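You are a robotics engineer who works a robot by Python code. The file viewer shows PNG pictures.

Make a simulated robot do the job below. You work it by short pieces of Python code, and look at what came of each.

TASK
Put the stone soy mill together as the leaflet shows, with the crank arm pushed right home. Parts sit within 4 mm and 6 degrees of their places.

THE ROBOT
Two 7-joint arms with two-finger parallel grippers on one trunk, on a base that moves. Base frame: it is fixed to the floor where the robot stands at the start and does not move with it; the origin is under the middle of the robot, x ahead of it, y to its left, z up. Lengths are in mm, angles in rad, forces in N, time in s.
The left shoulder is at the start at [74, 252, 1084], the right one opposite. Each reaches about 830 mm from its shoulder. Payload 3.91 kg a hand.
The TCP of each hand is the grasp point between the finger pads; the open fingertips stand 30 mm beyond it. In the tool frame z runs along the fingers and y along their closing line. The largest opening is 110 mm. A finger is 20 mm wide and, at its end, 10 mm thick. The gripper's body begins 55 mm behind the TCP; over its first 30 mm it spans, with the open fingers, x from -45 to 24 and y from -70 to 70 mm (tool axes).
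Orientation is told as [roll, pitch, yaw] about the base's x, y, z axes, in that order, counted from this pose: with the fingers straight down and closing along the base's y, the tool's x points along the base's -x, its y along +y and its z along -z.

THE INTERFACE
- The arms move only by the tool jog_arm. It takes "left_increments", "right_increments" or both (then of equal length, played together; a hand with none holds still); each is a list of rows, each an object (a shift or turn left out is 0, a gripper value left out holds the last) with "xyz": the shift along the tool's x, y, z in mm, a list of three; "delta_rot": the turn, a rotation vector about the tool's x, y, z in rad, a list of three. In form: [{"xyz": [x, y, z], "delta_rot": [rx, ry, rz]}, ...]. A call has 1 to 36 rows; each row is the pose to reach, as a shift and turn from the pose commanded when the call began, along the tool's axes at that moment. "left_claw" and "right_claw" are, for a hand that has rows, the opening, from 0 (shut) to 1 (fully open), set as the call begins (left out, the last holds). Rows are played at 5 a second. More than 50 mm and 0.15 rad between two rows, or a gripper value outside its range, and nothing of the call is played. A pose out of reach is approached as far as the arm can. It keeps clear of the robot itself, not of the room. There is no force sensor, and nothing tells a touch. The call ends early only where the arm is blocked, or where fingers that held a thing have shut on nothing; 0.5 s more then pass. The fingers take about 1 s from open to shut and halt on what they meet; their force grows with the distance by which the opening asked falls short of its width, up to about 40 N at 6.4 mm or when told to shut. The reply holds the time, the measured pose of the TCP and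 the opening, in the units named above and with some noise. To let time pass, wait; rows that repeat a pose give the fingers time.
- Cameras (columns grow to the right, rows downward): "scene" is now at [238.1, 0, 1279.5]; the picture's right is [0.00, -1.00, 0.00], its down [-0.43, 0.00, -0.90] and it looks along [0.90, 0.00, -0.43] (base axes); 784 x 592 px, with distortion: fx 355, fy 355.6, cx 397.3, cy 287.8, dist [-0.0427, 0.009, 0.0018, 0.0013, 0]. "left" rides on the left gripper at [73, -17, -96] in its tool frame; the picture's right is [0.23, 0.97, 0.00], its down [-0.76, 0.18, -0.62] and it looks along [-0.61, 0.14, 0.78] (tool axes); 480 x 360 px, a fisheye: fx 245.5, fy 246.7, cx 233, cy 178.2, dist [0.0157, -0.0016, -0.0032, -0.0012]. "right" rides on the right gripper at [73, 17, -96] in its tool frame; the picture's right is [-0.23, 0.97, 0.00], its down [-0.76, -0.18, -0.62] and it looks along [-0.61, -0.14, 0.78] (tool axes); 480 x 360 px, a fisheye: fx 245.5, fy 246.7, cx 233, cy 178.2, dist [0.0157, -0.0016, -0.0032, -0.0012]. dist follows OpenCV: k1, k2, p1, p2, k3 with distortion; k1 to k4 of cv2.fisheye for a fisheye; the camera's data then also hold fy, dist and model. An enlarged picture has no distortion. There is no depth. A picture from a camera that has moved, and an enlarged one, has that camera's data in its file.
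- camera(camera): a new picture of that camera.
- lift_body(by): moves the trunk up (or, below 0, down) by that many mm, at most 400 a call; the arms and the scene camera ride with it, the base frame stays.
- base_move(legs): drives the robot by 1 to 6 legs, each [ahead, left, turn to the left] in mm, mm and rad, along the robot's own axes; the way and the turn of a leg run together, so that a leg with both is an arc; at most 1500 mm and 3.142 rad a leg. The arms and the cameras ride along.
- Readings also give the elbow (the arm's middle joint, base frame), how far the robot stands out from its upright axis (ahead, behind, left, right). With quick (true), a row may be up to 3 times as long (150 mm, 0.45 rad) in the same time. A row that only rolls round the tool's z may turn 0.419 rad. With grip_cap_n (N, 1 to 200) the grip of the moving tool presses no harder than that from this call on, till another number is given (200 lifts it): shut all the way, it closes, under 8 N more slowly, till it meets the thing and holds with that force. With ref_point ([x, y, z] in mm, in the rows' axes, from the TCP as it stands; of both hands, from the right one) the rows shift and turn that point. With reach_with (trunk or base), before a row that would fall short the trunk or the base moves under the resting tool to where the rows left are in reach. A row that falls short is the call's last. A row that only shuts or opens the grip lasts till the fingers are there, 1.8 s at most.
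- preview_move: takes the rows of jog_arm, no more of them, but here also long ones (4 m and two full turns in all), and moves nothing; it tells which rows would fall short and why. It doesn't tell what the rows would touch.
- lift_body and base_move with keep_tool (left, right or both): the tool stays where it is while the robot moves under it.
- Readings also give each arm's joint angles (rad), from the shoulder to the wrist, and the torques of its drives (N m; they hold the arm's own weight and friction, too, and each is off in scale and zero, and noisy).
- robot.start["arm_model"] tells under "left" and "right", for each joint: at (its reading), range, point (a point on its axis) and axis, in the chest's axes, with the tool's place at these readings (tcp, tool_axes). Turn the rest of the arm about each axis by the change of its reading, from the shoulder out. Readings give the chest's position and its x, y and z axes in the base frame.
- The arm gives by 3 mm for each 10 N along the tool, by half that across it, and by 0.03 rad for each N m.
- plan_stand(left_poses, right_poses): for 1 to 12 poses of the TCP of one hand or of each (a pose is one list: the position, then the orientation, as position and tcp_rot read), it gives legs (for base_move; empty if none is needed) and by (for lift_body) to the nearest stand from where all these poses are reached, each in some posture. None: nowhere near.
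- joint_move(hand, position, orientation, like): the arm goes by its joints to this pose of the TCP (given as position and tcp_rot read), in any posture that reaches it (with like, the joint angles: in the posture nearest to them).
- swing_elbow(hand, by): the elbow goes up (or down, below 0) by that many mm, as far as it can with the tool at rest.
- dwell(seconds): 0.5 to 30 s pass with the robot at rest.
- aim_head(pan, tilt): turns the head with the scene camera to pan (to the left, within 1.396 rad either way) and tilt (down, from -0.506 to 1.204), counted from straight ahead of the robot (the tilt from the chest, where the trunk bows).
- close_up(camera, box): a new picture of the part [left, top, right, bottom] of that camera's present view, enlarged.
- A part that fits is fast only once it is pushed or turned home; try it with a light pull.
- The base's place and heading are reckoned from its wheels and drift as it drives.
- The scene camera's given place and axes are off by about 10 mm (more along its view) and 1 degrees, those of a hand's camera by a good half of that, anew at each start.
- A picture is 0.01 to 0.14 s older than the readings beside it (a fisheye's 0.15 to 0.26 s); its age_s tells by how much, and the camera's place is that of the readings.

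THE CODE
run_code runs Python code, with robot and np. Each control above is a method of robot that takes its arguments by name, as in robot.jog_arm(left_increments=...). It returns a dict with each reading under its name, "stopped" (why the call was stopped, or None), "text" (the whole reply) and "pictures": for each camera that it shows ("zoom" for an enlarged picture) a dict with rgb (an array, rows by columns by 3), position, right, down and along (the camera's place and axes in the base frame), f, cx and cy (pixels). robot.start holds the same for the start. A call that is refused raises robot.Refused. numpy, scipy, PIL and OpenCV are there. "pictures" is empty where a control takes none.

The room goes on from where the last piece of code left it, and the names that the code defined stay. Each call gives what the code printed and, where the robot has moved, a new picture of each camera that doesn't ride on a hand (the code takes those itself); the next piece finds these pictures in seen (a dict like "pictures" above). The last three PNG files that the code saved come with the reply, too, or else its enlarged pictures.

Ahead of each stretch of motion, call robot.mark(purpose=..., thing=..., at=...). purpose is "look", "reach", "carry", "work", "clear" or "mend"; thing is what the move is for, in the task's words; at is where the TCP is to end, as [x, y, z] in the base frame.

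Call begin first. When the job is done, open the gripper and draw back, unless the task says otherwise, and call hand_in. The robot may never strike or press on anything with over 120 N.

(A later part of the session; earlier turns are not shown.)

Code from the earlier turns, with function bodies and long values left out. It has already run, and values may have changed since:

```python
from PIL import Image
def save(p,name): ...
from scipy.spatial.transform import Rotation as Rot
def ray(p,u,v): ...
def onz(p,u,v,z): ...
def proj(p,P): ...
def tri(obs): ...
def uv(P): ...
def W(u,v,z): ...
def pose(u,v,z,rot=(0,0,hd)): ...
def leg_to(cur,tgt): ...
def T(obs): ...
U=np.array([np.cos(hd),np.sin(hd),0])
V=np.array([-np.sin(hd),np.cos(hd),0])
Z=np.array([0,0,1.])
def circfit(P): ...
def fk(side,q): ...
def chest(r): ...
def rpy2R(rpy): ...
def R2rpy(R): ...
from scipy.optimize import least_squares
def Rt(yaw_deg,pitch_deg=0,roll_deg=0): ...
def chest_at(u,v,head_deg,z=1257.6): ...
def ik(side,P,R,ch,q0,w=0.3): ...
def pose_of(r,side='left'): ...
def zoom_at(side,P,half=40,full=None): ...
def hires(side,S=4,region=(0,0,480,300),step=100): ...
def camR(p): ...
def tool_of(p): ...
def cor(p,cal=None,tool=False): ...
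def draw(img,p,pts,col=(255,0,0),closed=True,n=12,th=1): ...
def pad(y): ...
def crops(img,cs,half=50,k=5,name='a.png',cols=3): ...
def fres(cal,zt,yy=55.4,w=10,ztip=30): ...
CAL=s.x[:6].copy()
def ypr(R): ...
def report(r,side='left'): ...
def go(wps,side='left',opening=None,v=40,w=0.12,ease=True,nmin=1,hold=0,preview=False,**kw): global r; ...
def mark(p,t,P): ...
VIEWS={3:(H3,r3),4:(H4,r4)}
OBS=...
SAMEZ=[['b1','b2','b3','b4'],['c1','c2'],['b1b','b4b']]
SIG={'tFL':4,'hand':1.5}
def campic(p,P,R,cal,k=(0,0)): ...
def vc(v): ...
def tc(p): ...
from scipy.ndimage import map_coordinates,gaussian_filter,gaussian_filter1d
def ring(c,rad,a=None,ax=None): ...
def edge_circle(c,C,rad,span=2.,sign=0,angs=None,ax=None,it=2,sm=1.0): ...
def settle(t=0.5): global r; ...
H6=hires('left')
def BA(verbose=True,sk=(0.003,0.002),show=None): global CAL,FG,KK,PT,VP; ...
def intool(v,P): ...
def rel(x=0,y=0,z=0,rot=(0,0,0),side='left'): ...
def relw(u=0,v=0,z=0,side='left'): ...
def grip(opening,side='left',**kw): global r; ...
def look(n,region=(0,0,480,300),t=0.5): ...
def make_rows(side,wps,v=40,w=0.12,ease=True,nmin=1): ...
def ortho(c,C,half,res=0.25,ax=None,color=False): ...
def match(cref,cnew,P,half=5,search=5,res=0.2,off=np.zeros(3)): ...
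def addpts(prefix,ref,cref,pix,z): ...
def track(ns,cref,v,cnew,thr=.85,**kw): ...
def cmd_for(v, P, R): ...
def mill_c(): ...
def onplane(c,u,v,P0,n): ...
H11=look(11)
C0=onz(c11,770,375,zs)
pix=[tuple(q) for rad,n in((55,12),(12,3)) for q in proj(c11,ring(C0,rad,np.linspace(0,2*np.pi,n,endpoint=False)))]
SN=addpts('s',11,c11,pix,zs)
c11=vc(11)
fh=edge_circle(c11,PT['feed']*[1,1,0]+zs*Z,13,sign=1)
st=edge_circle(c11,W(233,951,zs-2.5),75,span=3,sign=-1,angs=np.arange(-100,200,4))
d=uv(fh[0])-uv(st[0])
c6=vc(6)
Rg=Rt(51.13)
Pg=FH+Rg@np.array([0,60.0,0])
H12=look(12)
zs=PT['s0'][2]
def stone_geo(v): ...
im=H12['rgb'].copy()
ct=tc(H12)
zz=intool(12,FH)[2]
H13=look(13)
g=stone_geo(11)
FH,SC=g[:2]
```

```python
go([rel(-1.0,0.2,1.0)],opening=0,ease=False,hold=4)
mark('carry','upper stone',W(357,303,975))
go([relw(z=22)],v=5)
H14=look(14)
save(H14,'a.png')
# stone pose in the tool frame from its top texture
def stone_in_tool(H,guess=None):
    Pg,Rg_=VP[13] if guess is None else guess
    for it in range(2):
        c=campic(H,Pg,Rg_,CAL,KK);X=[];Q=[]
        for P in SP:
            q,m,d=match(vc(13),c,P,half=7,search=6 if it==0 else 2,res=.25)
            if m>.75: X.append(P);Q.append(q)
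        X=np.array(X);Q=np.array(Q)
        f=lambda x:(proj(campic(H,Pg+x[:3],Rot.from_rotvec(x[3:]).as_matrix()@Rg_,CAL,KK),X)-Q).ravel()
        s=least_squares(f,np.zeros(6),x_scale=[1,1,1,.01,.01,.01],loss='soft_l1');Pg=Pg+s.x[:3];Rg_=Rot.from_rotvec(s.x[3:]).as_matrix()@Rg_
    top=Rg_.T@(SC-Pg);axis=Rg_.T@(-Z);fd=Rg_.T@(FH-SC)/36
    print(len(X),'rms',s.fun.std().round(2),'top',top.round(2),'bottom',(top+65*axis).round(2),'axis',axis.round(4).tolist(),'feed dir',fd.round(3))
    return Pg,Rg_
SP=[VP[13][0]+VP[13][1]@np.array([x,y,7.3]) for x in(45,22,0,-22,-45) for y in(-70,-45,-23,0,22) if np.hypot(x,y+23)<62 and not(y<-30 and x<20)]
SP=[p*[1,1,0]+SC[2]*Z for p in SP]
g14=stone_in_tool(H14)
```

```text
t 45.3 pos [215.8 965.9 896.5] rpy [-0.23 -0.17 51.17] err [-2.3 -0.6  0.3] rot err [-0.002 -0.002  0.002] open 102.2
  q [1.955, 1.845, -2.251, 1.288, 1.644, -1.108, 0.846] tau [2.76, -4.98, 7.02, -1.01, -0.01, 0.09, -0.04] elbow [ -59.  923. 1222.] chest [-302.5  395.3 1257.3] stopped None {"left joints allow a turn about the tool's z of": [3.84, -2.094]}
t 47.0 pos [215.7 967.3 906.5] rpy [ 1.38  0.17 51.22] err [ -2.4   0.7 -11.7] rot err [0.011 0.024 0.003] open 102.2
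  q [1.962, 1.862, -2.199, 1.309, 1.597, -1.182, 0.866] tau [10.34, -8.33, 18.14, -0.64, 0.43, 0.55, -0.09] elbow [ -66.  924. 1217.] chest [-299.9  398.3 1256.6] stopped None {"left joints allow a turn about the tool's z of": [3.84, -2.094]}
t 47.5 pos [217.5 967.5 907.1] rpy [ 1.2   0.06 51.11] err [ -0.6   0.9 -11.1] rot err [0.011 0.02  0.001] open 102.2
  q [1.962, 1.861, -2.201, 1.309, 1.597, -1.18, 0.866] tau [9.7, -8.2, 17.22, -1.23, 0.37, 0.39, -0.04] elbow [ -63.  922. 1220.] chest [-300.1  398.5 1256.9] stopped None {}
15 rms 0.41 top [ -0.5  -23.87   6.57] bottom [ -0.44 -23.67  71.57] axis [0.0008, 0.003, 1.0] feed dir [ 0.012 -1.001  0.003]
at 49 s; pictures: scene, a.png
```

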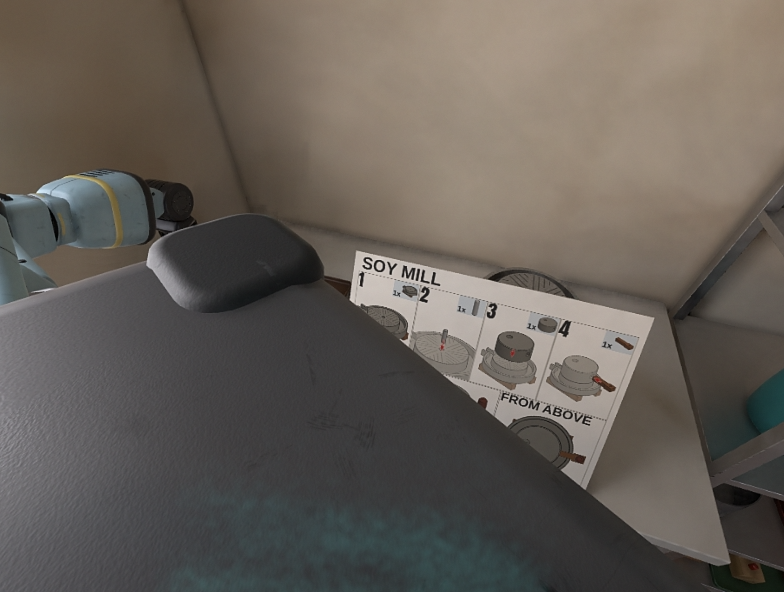

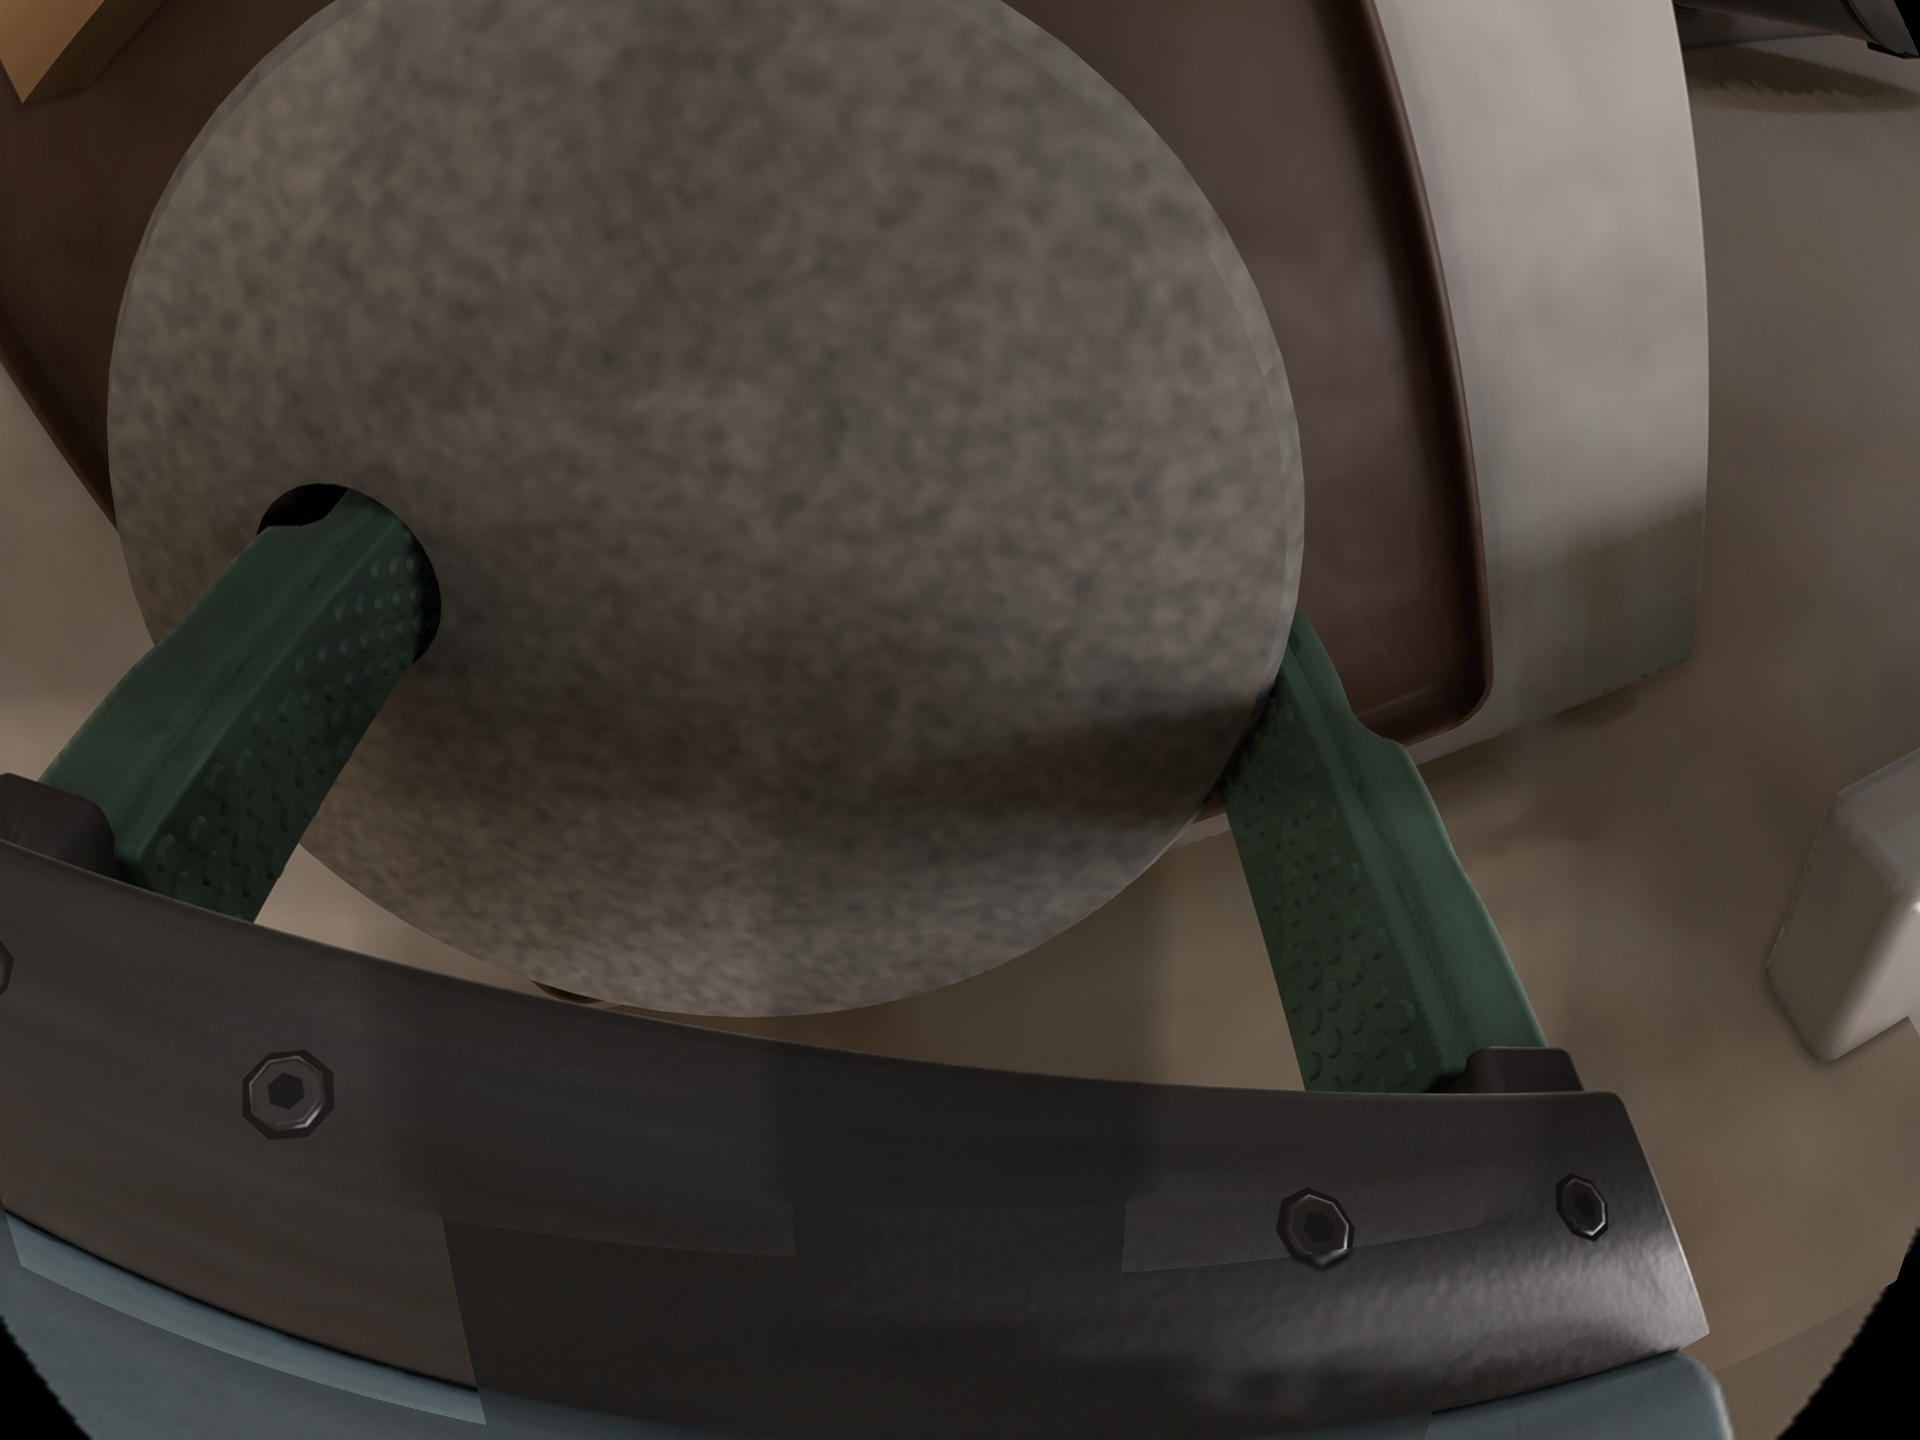

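```python
H14b=hires('left');g14b=stone_in_tool(H14b,g14)
MC=mill_c();print(uv(MC))
# trough rim: inner top edge in two views -> radius and height
for zr in(880,885,890,895):
    out=[]
    for v in(8,9):
        e=edge_circle(vc(v),MC*[1,1,0]+zr*Z,103,span=4,sign=1,angs=np.r_[np.arange(-80,-50,3),np.arange(15,135,3),np.arange(200,255,3)])
        out.append((uv(e[0]).round(1)-uv(MC).round(1),round(e[1],2),round(e[2],2)))
    print(zr,out)
wp=[(W(225,958,1030),Rt(50,0,-1.2),20),(W(325,730,1045),Rt(30,0,-1.2),30),(W(357,303,1030),Rt(-2,0,-1.2),28)]
go(wp,preview=True)
go(wp+[(W(357,303,970),Rt(-2,0,0),28)],preview=True,ease=False)
```

```text
16 rms 0.42 top [ -0.5  -23.88   6.59] bottom [ -0.49 -23.66  71.59] axis [0.0002, 0.0034, 1.0] feed dir [ 0.011 -1.001  0.003]
[355.891 279.332 903.37 ]
880 [(array([  2.7,  -0.9, -23.4]), np.float64(106.21), np.float64(0.03)), (array([ -1. ,  -0.4, -23.4]), np.float64(104.89), np.float64(0.57))]
885 [(array([  1.2,  -0.4, -18.4]), np.float64(103.81), np.float64(0.03)), (array([  1.8,  -0.5, -18.4]), np.float64(104.74), np.float64(0.03))]
890 [(array([ -0.3,   0.1, -13.4]), np.float64(101.4), np.float64(0.02)), (array([ -0.5,   0.1, -13.4]), np.float64(101.03), np.float64(0.03))]
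895 [(array([ 5.1, -0.8, -8.4]), np.float64(102.41), np.float64(0.77)), (array([-3.5,  0.9, -8.4]), np.float64(105.43), np.float64(0.1))]
30 every row is in reach
32 every row is in reach
at 54 s; pictures: scene, 316_zoom.png, 317_zoom.png, 318_zoom.png
```

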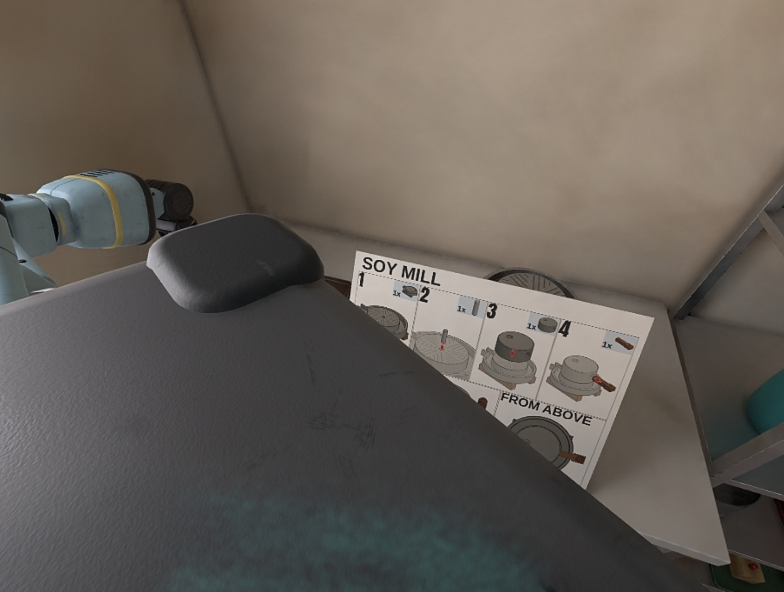

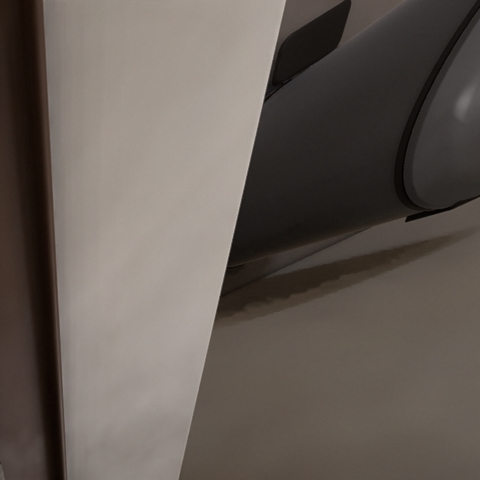

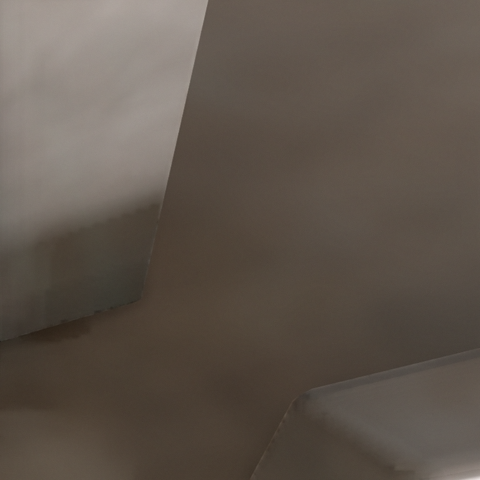

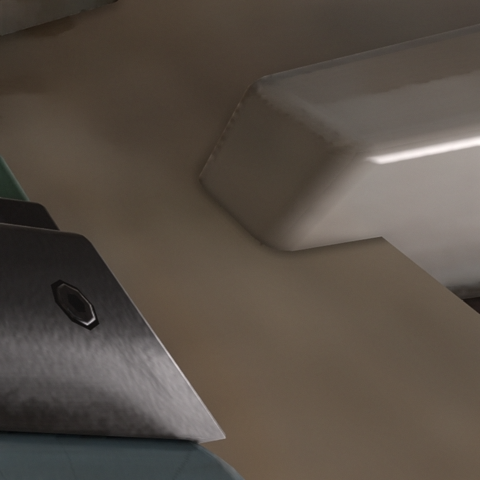

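```python
mark('carry','upper stone',W(357,303,975))
wp=[(W(222,960,1030),Rt(50,0,-1.2),18),(W(325,730,1045),Rt(30,0,-1.2),26),(W(357,303,1028),Rt(-2,0,-1.2),25)]
go(wp)
H15=look(15);save(H15,'a.png')
zR15=zoom_at('right',MC+Z*50,45);Image.fromarray(zR15['rgb']).resize((960,960),Image.LANCZOS).save('b.png')
zS15=zoom_at('scene',MC+Z*50,50);save(zS15,'c.png')
g15=stone_in_tool(H15,g14);print(uv(tool_of(H15)[0]),ypr(tool_of(H15)[1]))
```

```text
t 61.6 pos [ 357.3  303.2 1014.3] rpy [-0.23  0.74 -2.23] err [  0.3   0.2 -13.7] rot err [ 0.017  0.012 -0.004] open 102.2
  q [1.726, 0.393, -1.766, 0.88, 1.707, -1.424, 0.944] tau [56.49, 0.77, 14.53, -2.12, 0.38, 0.5, -0.02] elbow [ 163.  539. 1246.] chest [-300.5  395.6 1258.4] stopped None {"left joints allow a turn about the tool's z of": [3.84, -2.094]}
t 62.1 pos [ 357.3  302.9 1014.2] rpy [-0.17  0.69 -1.95] err [  0.3  -0.1 -13.8] rot err [0.018 0.011 0.001] open 102.2
  q [1.724, 0.394, -1.766, 0.881, 1.705, -1.424, 0.946] tau [57.18, 0.14, 14.62, -2.05, 0.57, 0.48, -0.06] elbow [ 165.  542. 1249.] chest [-300.5  396.  1258.4] stopped None {}
6 rms 0.3 top [ -0.49 -23.89   6.99] bottom [  0.32 -23.7   71.98] axis [0.0125, 0.0029, 0.9999] feed dir [ 0.012 -1.001  0.003]
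[ 358.259  304.652 1013.55 ] [ 0.019  0.755 -2.004]
at 66 s; pictures: scene, a.png, b.png, c.png
```

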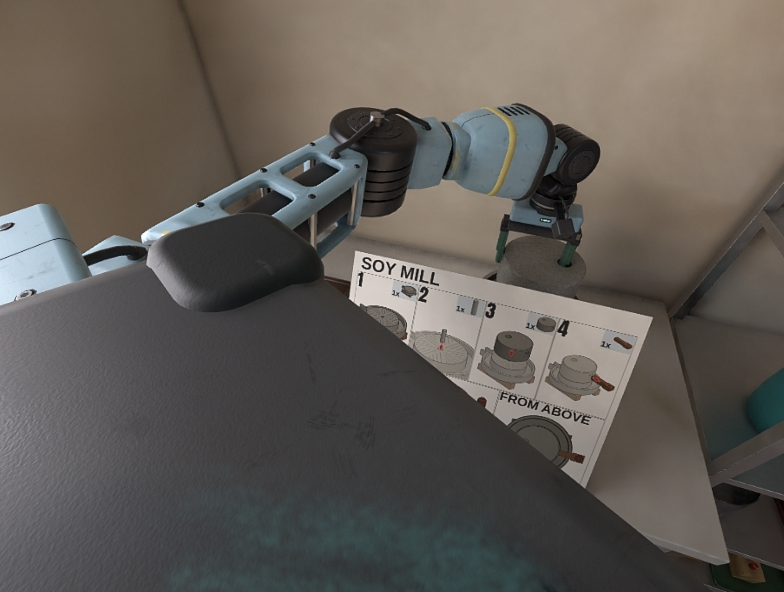

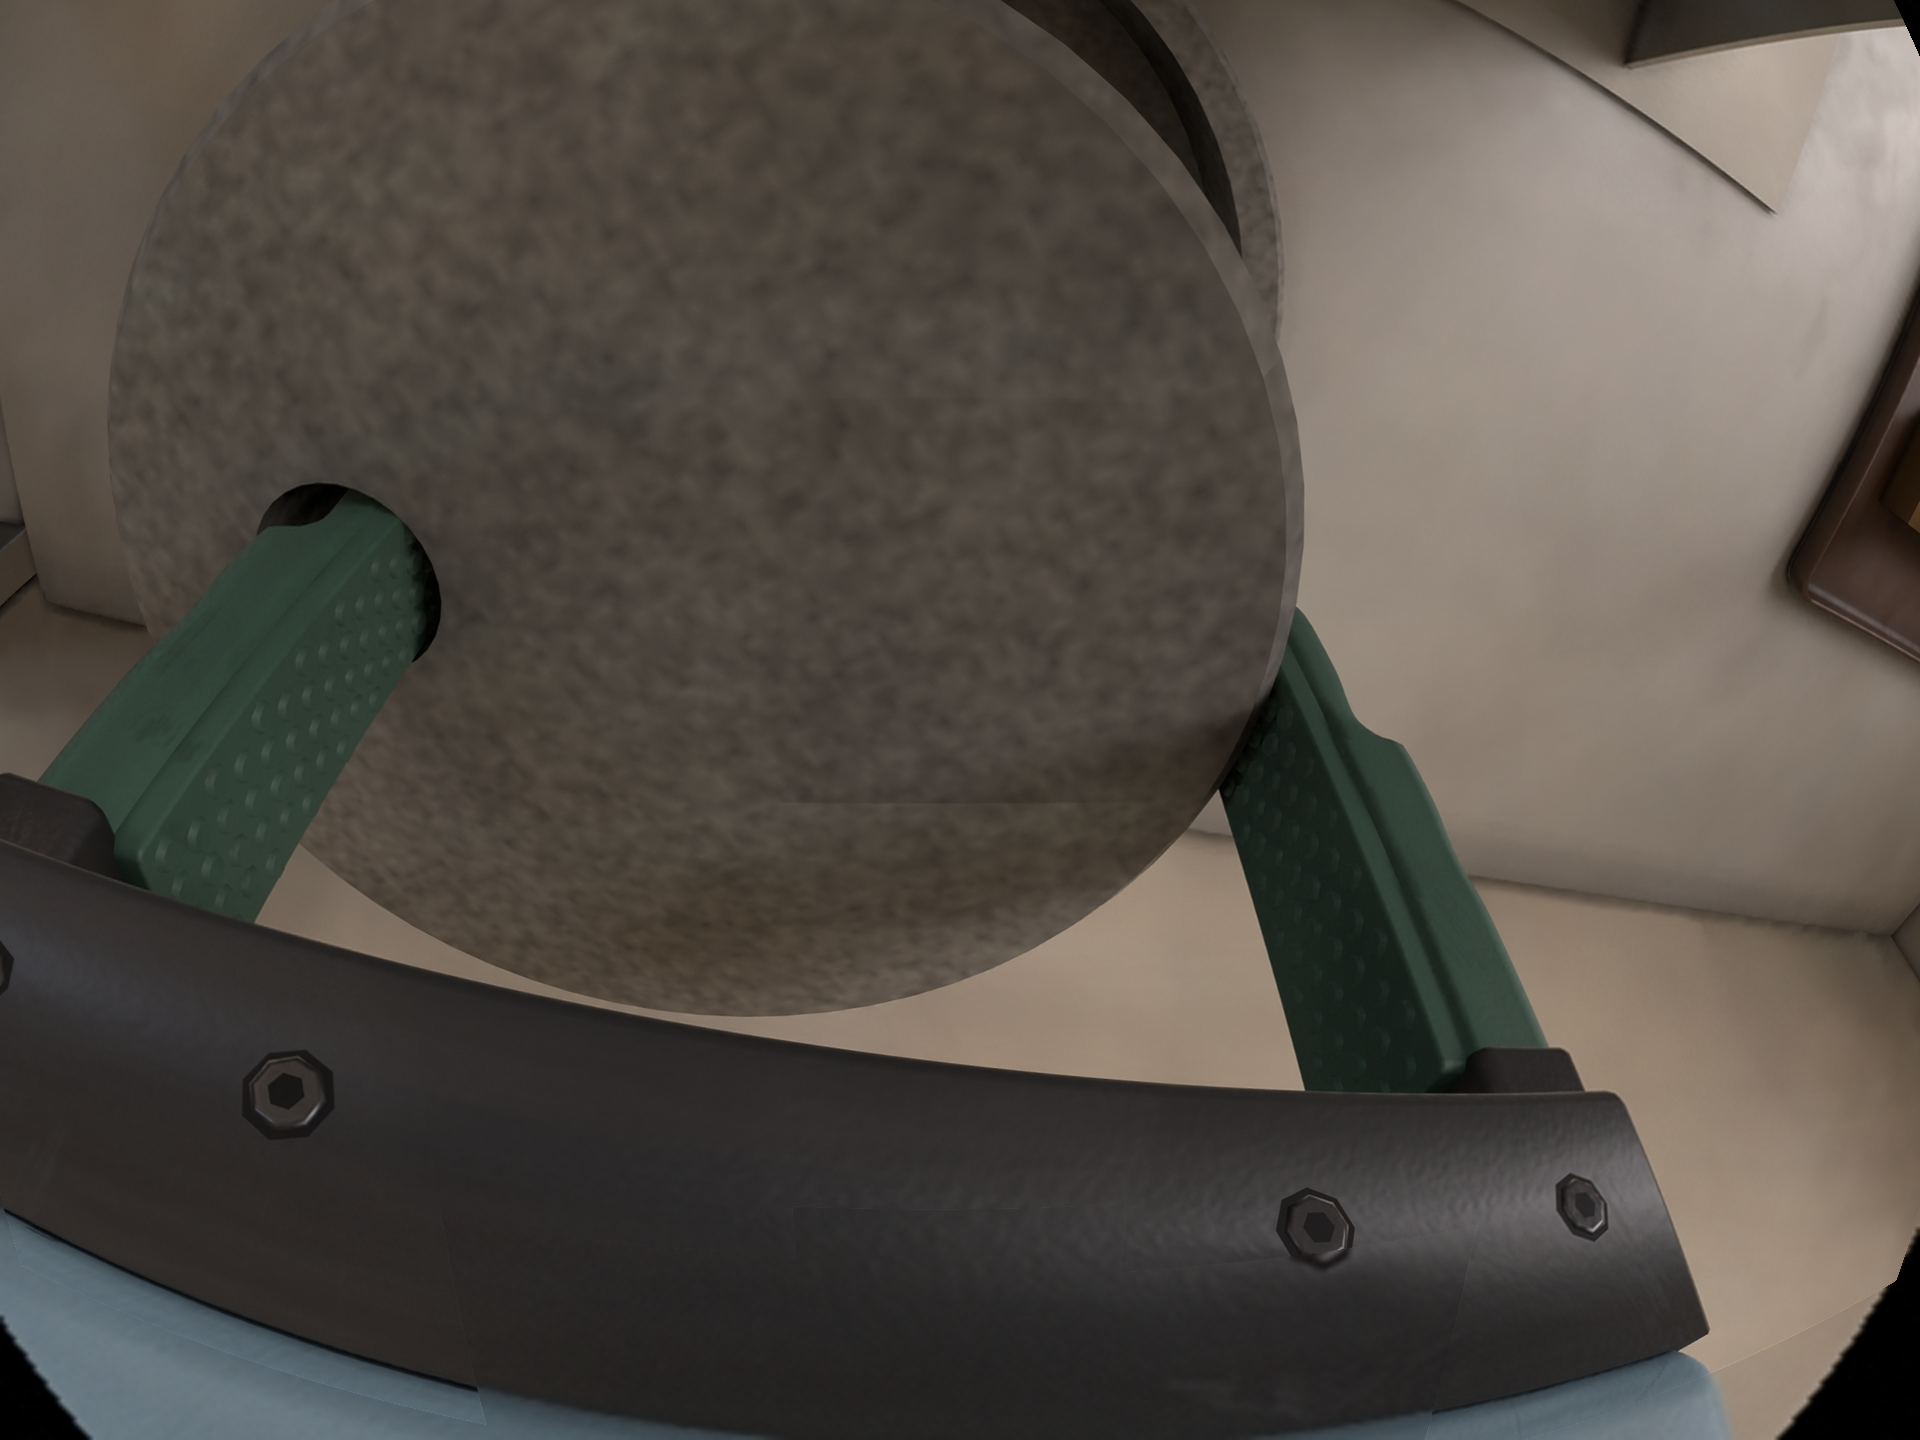

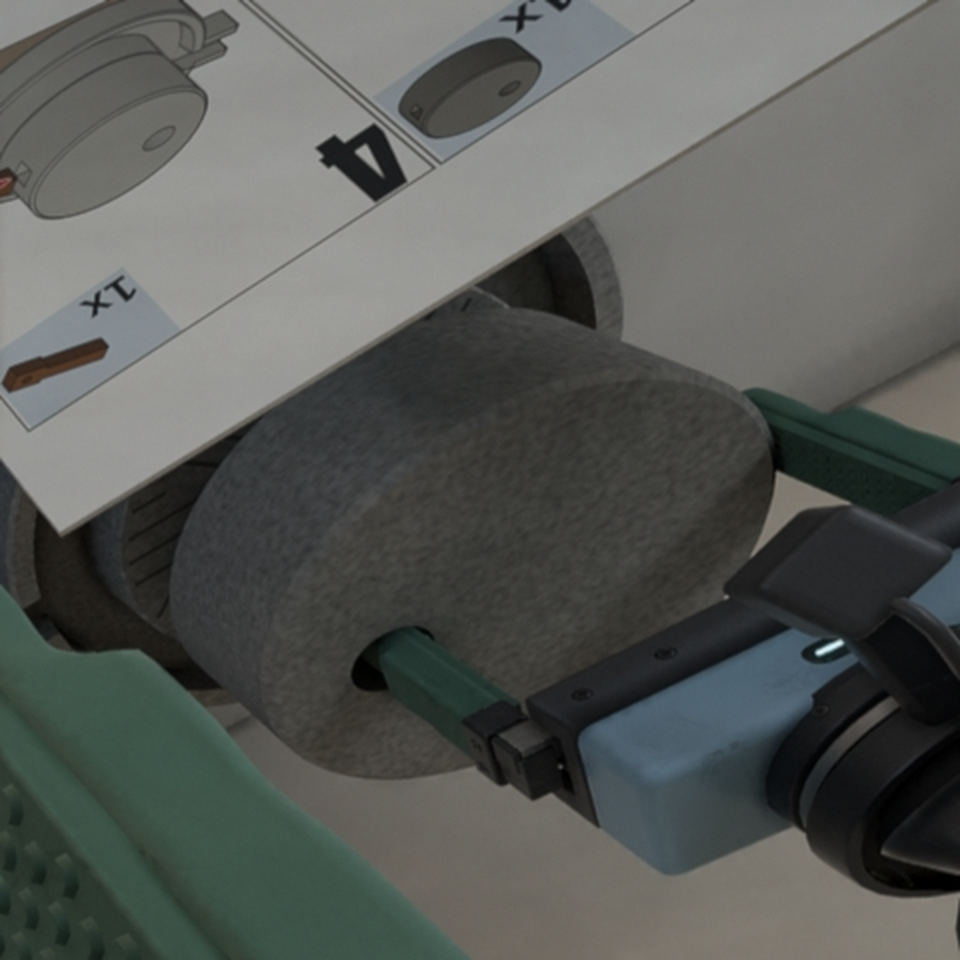

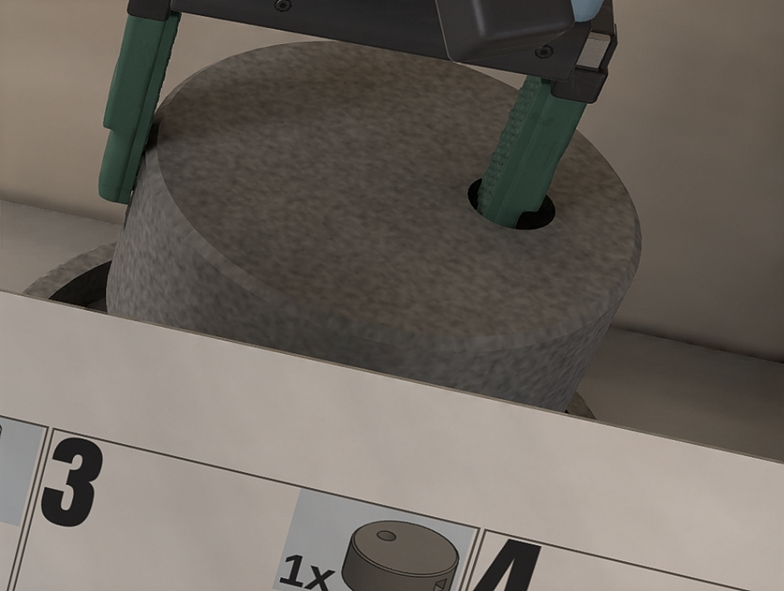

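```python
def avg_pose(v):
    a=tool_of(VIEWS[v][0]);b=pose_of(VIEWS[v][1]);return (a[0]+b[0])/2,Rot.from_matrix([a[1],b[1]]).mean().as_matrix()
def radial(c,C,rad,angs,span=4,sign=1):
    g=gaussian_filter(c['rgb'].astype(np.float32).mean(2),1.);rs=np.linspace(rad-span,rad+span,161);out=[]
    for t in np.radians(angs):
        val=0
        for dt in(-.02,-.01,0,.01,.02):
            q=proj(c,C+rs[:,None]*(np.cos(t+dt)*U+np.sin(t+dt)*V));val=val+map_coordinates(g,[q[:,1],q[:,0]],order=1)
        out.append(rs[np.argmax(sign*gaussian_filter1d(val,4,order=1))]-rad)
    return np.array(out)
SB=np.array([-0.47,-23.67,71.58]);TC=MC-14.3*Z
VP[15]=avg_pose(15);c=vc(15);an=np.arange(105,146,4)
print(proj(c,ring(TC,101.8,np.radians(an))).round().tolist())
print(radial(c,TC,101.8,an));print(radial(vc(8),TC,101.8,an[:6]))
print('bottom',uv(VP[15][0]+VP[15][1]@SB),uv(MC))
print('tBR',proj(c,PT['tBR']))
```

```text
[[1243.0, 312.0], [1243.0, 281.0], [1242.0, 249.0], [1238.0, 217.0], [1231.0, 185.0], [1221.0, 153.0], [1209.0, 122.0], [1195.0, 91.0], [1178.0, 61.0], [1158.0, 32.0], [1135.0, 5.0]]
[-0.35 -3.7  -0.1  -0.15 -0.1  -0.15 -0.15 -0.1  -0.1  -0.15 -0.15]
[ 0.05  0.   -0.05  0.    0.   -0.05]
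bottom [356.508 280.051 942.327] [355.891 279.332 903.37 ]
tBR [[ 46.799 602.496]]
at 66 s; pictures: none, as the robot has not moved
```

```python
Rg=Rt(-1.7,0,-0.17)
go([cmd_for(15,MC+Z*22-Rg@SB,Rg)],v=6)
H16=look(16,region=(0,0,400,200))
VP[16]=avg_pose(16);c=vc(16);an=np.arange(113,142,4)
print(radial(c,TC,101.8,an),uv(tool_of(H16)[0]),ypr(tool_of(H16)[1]))
print('bottom',uv(VP[16][0]+VP[16][1]@SB),uv(MC))
q=proj(c,PT['tBR'])[0];print('tBR',q)
crops(np.clip(H16['rgb']*1.6,0,255).astype(np.uint8),[q],name='a.png',half=40,k=8)
crops(np.clip(H15['rgb']*1.6,0,255).astype(np.uint8),[(46.8,602.5)],name='b.png',half=40,k=8)
```

```text
t 69.3 pos [356.4 303.2 996.8] rpy [-0.11 -0.11 -1.55] err [  1.    0.8 -14.2] rot err [0.021 0.01  0.003] open 102.2
  q [1.717, 0.393, -1.812, 0.897, 1.717, -1.37, 0.969] tau [56.9, -0.92, 14.78, -2.56, 0.42, 0.57, -0.07] elbow [ 166.  540. 1244.] chest [-300.2  395.9 1258.1] stopped None {"left joints allow a turn about the tool's z of": [3.84, -2.094]}
t 69.9 pos [356.3 303.2 996.8] rpy [-0.11 -0.11 -1.55] err [  0.9   0.7 -14.2] rot err [0.021 0.01  0.003] open 102.2
  q [1.717, 0.393, -1.812, 0.897, 1.717, -1.372, 0.969] tau [57.31, -0.44, 14.51, -2.37, 0.45, 0.56, -0.06] elbow [ 166.  540. 1244.] chest [-300.2  395.9 1258.1] stopped None {}
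[1.25 1.3  1.35 1.3  1.3  1.35 1.35 1.35] [355.43  304.434 997.138] [-0.015 -0.125 -1.465]
bottom [355.86  280.047 925.417] [355.891 279.332 903.37 ]
tBR [ 23.792 613.167]
at 71 s; pictures: scene, a.png, b.png
```

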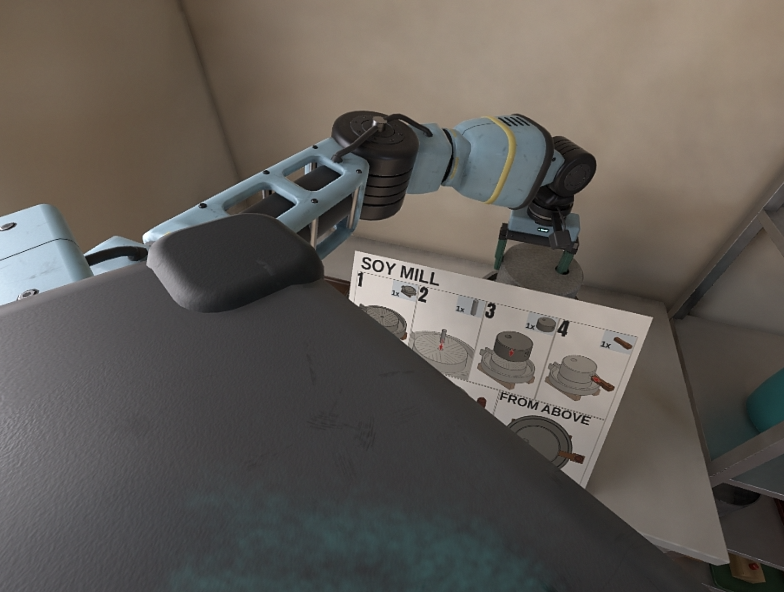

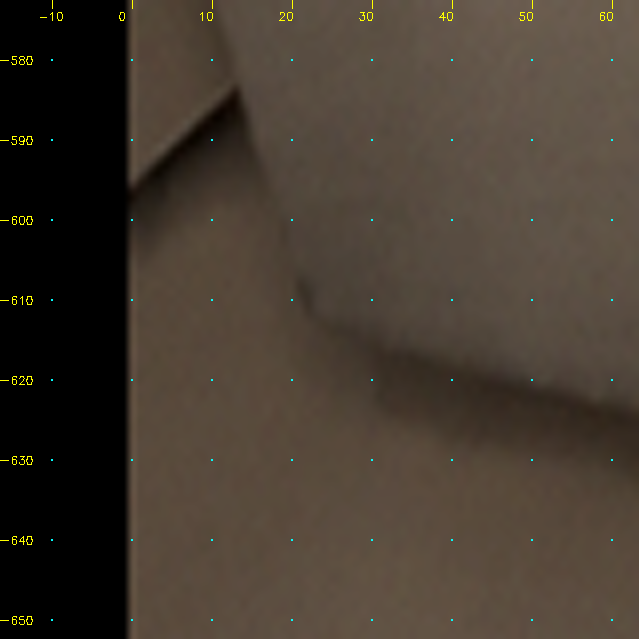

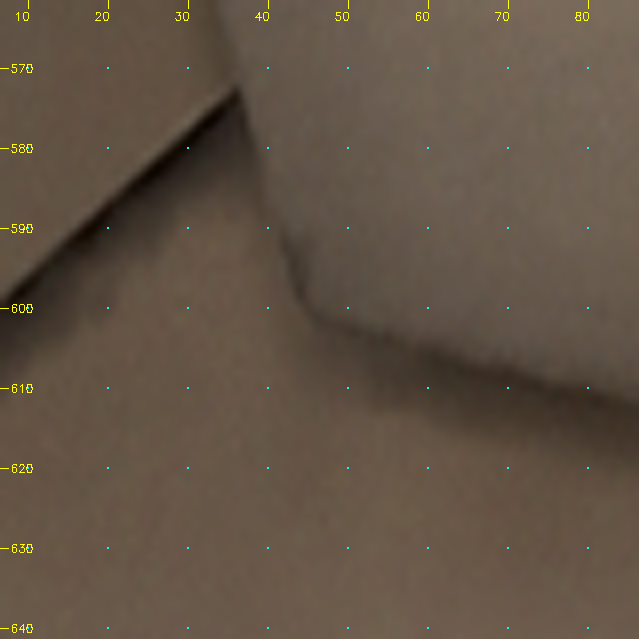

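```python
go([relw(-0.5,0.2,-2)+(2,),relw(-0.5,0.2,-23)+(3.5,)],ease=False)
```

```text
t 74.9 pos [356.3 303.6 976.4] rpy [-0.23 -0.11 -1.55] err [  1.4   1.  -11.6] rot err [0.019 0.01  0.003] open 102.2
  q [1.679, 0.384, -1.808, 0.873, 1.702, -1.344, 0.958] tau [54.02, -1.01, 13.19, -2.04, 0.59, 0.46, -0.19] elbow [ 160.  537. 1232.] chest [-300.8  396.  1258.2] stopped None {"left joints allow a turn about the tool's z of": [3.84, -2.094]}
at 75 s; pictures: scene
```

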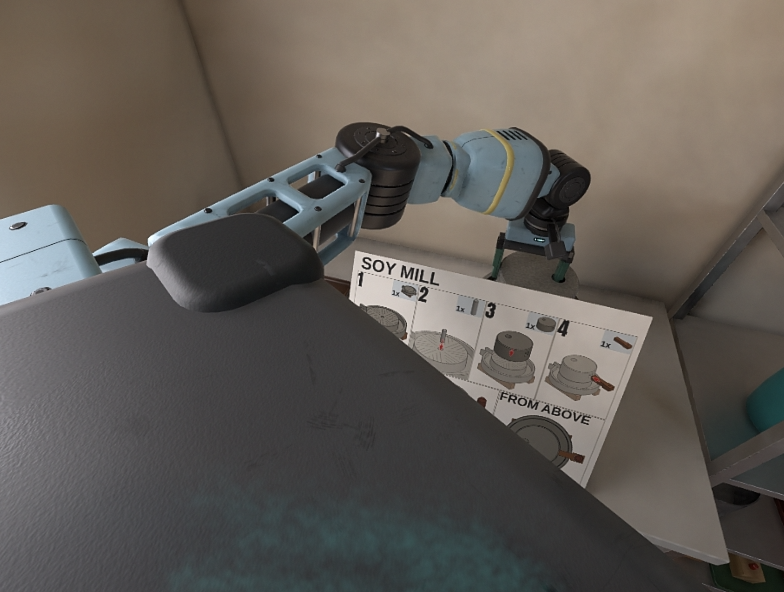

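```python
go([(W(355.8,303.2,975.5),Rt(-1.6,-0.15,-0.15))],v=4,ease=False)
mark('clear','upper stone',W(356,303,1030))
grip(110)
H17=look(17);save(H17,'a.png');g17=stone_in_tool(H17,g14)
zR17=zoom_at('right',MC+Z*30,40);Image.fromarray(zR17['rgb']).resize((960,960),Image.LANCZOS).save('b.png')
```

```text
t 78.2 pos [357.  302.1 976.9] rpy [-0.46 -0.06 -1.95] err [ 1.2 -1.1  1.4] rot err [-0.005  0.002 -0.006] open 102.3
  q [1.669, 0.37, -1.798, 0.84, 1.703, -1.346, 0.932] tau [33.22, -2.7, 4.12, -1.7, -1.22, -0.23, 0.93] elbow [ 165.  532. 1228.] chest [-301.8  395.  1256.6] stopped None {"left joints allow a turn about the tool's z of": [3.84, -2.094]}
t 79.7 pos [356.6 304.1 975.5] rpy [-0.06  0.   -1.43] err [0.8 0.9 0. ] rot err [0.002 0.003 0.003] open 110.0
  q [1.669, 0.37, -1.801, 0.84, 1.702, -1.349, 0.942] tau [32.51, -0.75, 5.85, -1.19, 0.06, 0.0, -0.1] elbow [ 165.  532. 1228.] chest [-302.4  396.1 1257. ] stopped None {"left joints allow a turn about the tool's z of": [3.84, -2.094]}
t 80.2 pos [356.5 303.6 975.8] rpy [-0.06  0.   -1.43] err [0.7 0.4 0.3] rot err [0.002 0.003 0.003] open 110.0
  q [1.669, 0.37, -1.799, 0.84, 1.702, -1.349, 0.942] tau [32.75, -0.24, 5.91, -0.79, -0.08, 0.06, -0.03] elbow [ 165.  532. 1228.] chest [-302.3  396.  1257. ] stopped None {}
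4 rms 0.07 top [ -0.93 -25.08   4.84] bottom [ -1.42 -24.79  69.84] axis [-0.0076, 0.0044, 1.0] feed dir [ 0.019 -1.001  0.005]
at 80 s; pictures: scene, a.png, b.png
```

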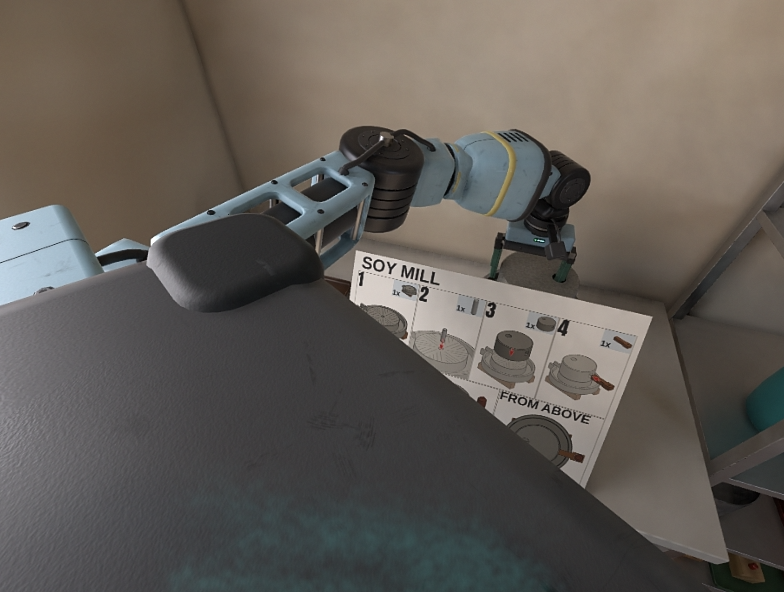

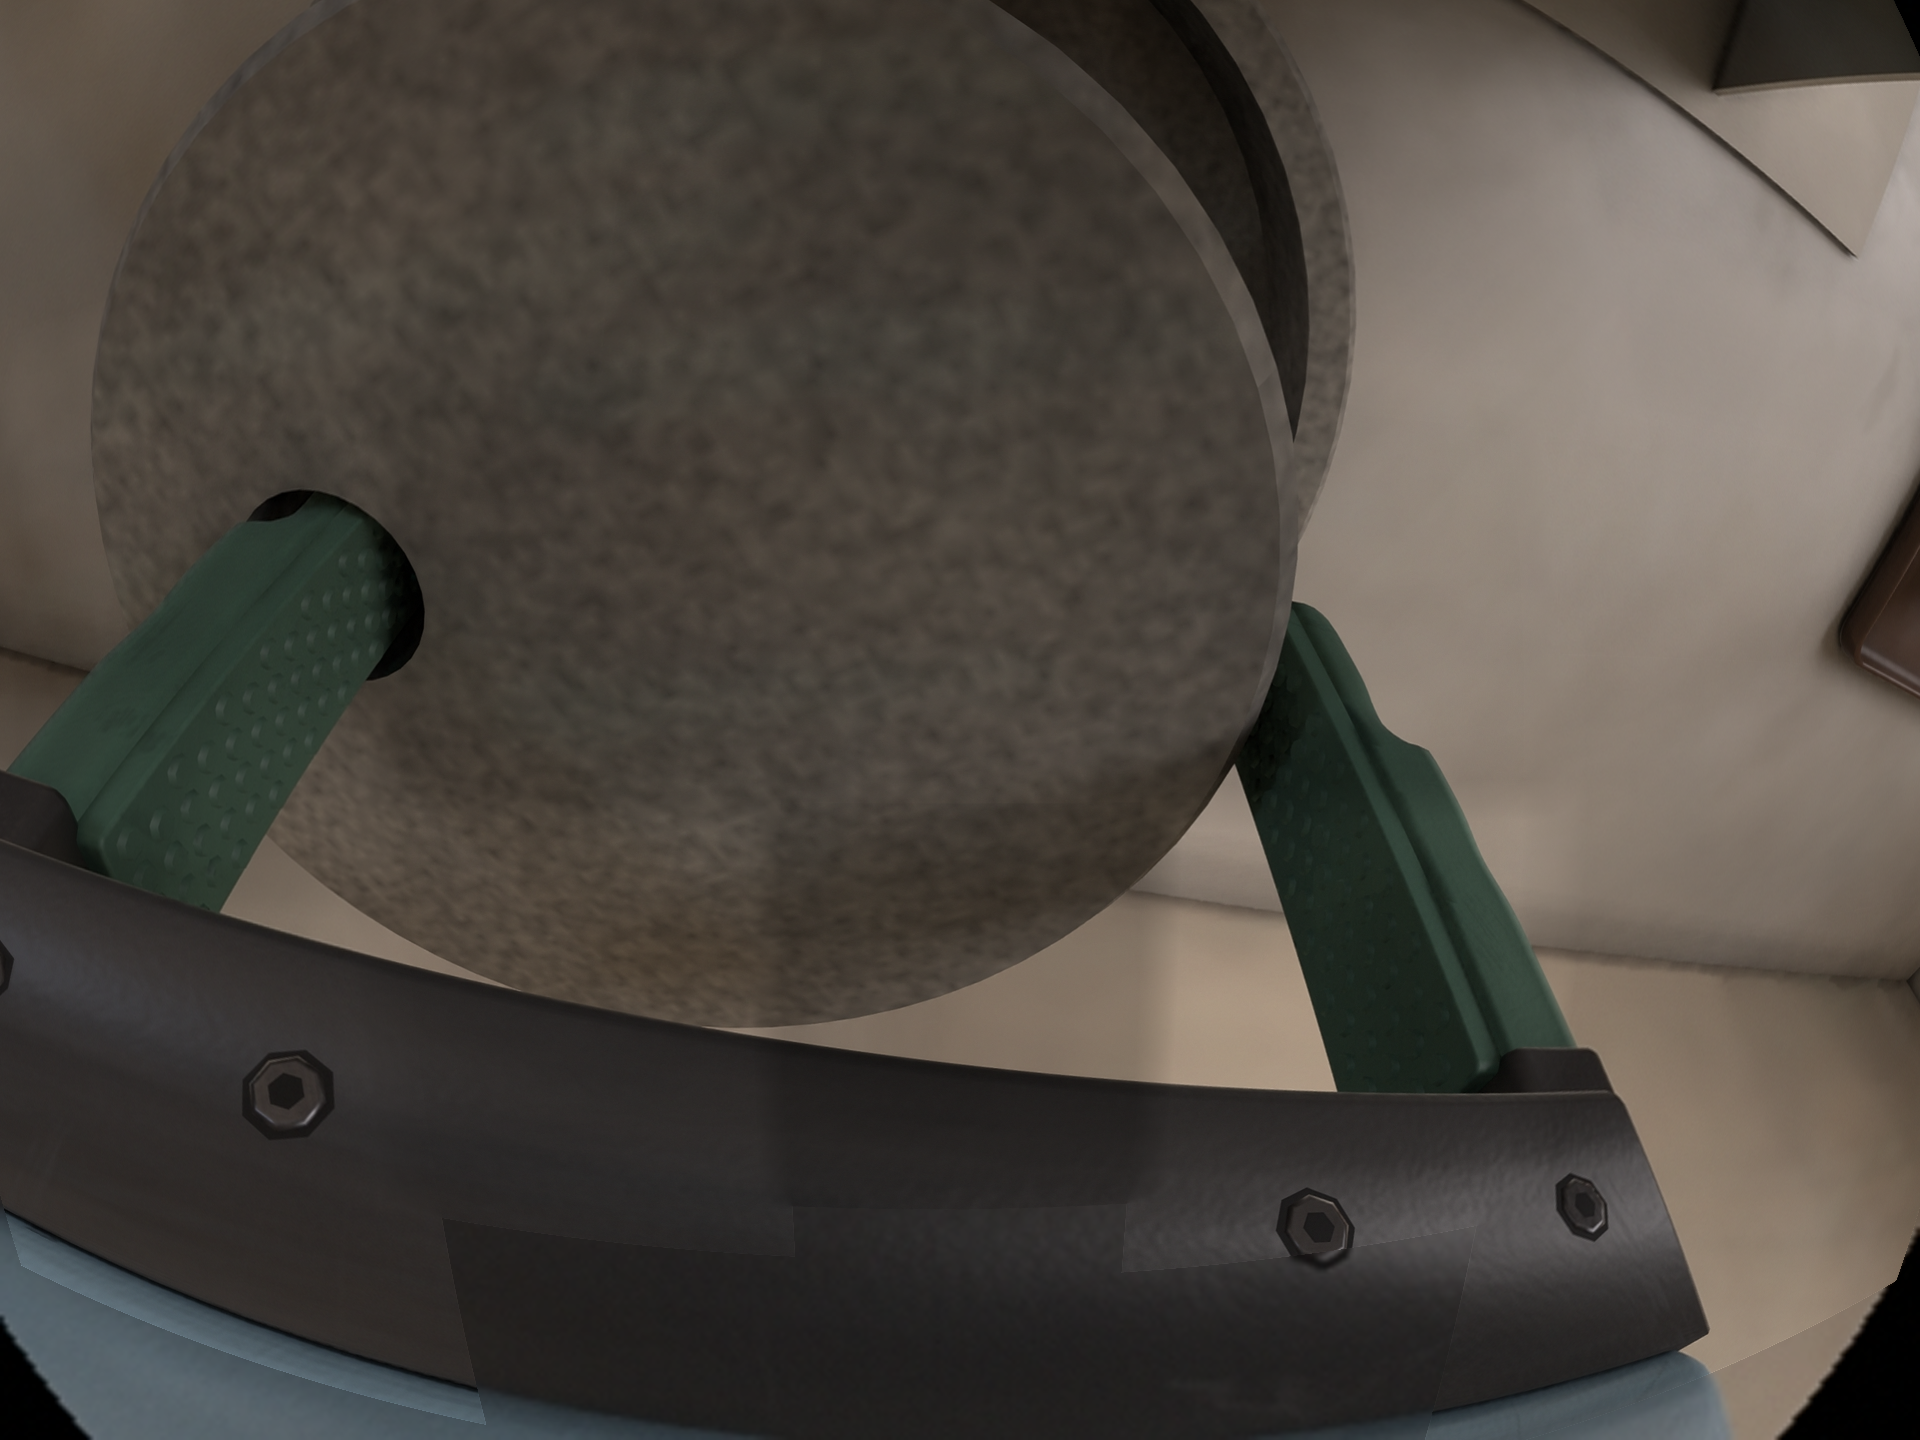

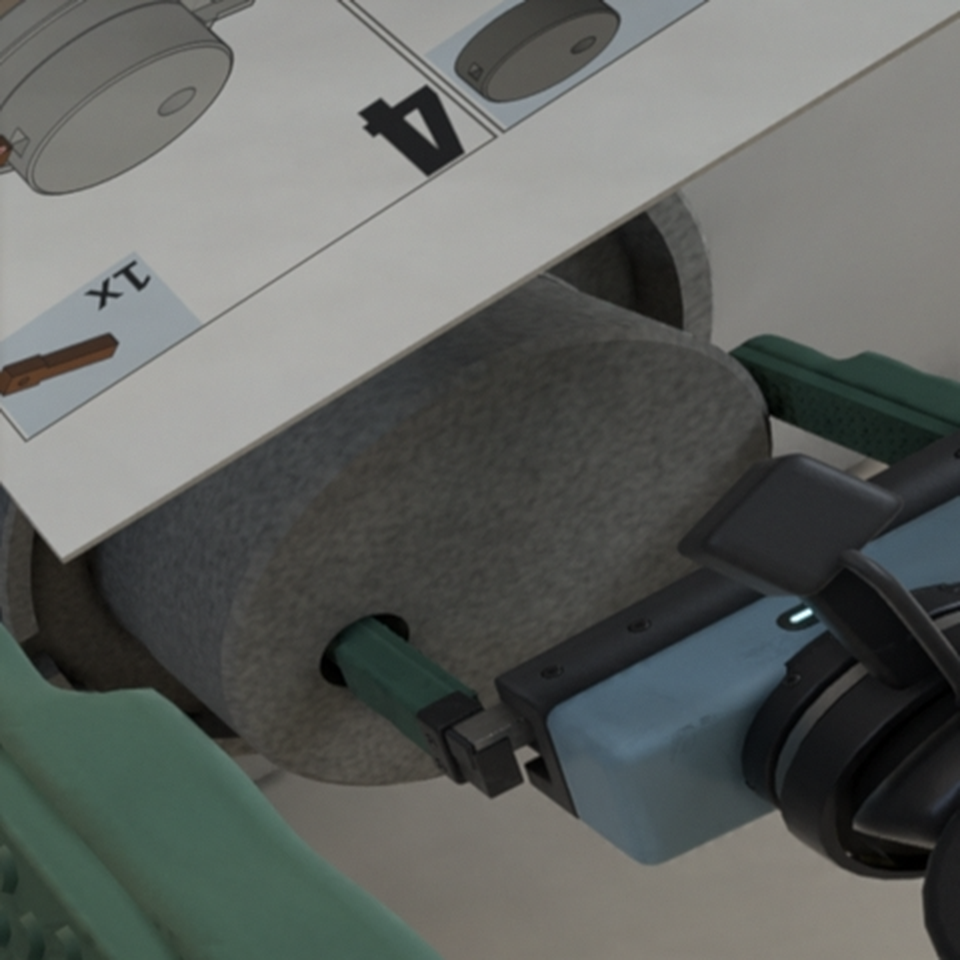

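```python
VP[17]=avg_pose(17)
c3=vc(3);zc_=PT['c1'][2]
cp=[onz(c3,*q,zc_) for q in[(1500.5,184.3),(1502,149.5),(1470,178.5),(1533,195),(1502.5,223.5)]]
print([uv(p).round(1) for p in cp]);CH=cp[0];ce=(PT['c1']+PT['c2'])/2;d=uv(ce)-uv(CH);cy_=np.degrees(np.arctan2(d[1],d[0]));print(np.hypot(*d[:2]),cy_,np.linalg.norm(cp[1]-cp[2]),np.linalg.norm(cp[1]-cp[3]),np.linalg.norm((cp[1]+cp[2])/2-CH))
wp=[rel(-0.4,-0.6,-38)+(14,),(W(355,400,1050),Rt(3)),(W(315,670,1040),Rt(20)),(CH+Z*95,Rt(cy_),32)]
go(wp+[(CH+Z*12,Rt(cy_))],preview=True)
```

```text
[array([148.5, 730.4, 843.3]), array([126.2, 733.5, 843.3]), array([142.9, 708.3, 843.3]), array([157.5, 754.6, 843.3]), array([174.3, 730. , 843.3])]
95.28447504079745 34.20556356551894 30.181852098139608 37.74128328672075 16.899416733423973
24 every row is in reach
at 80 s; pictures: scene
```

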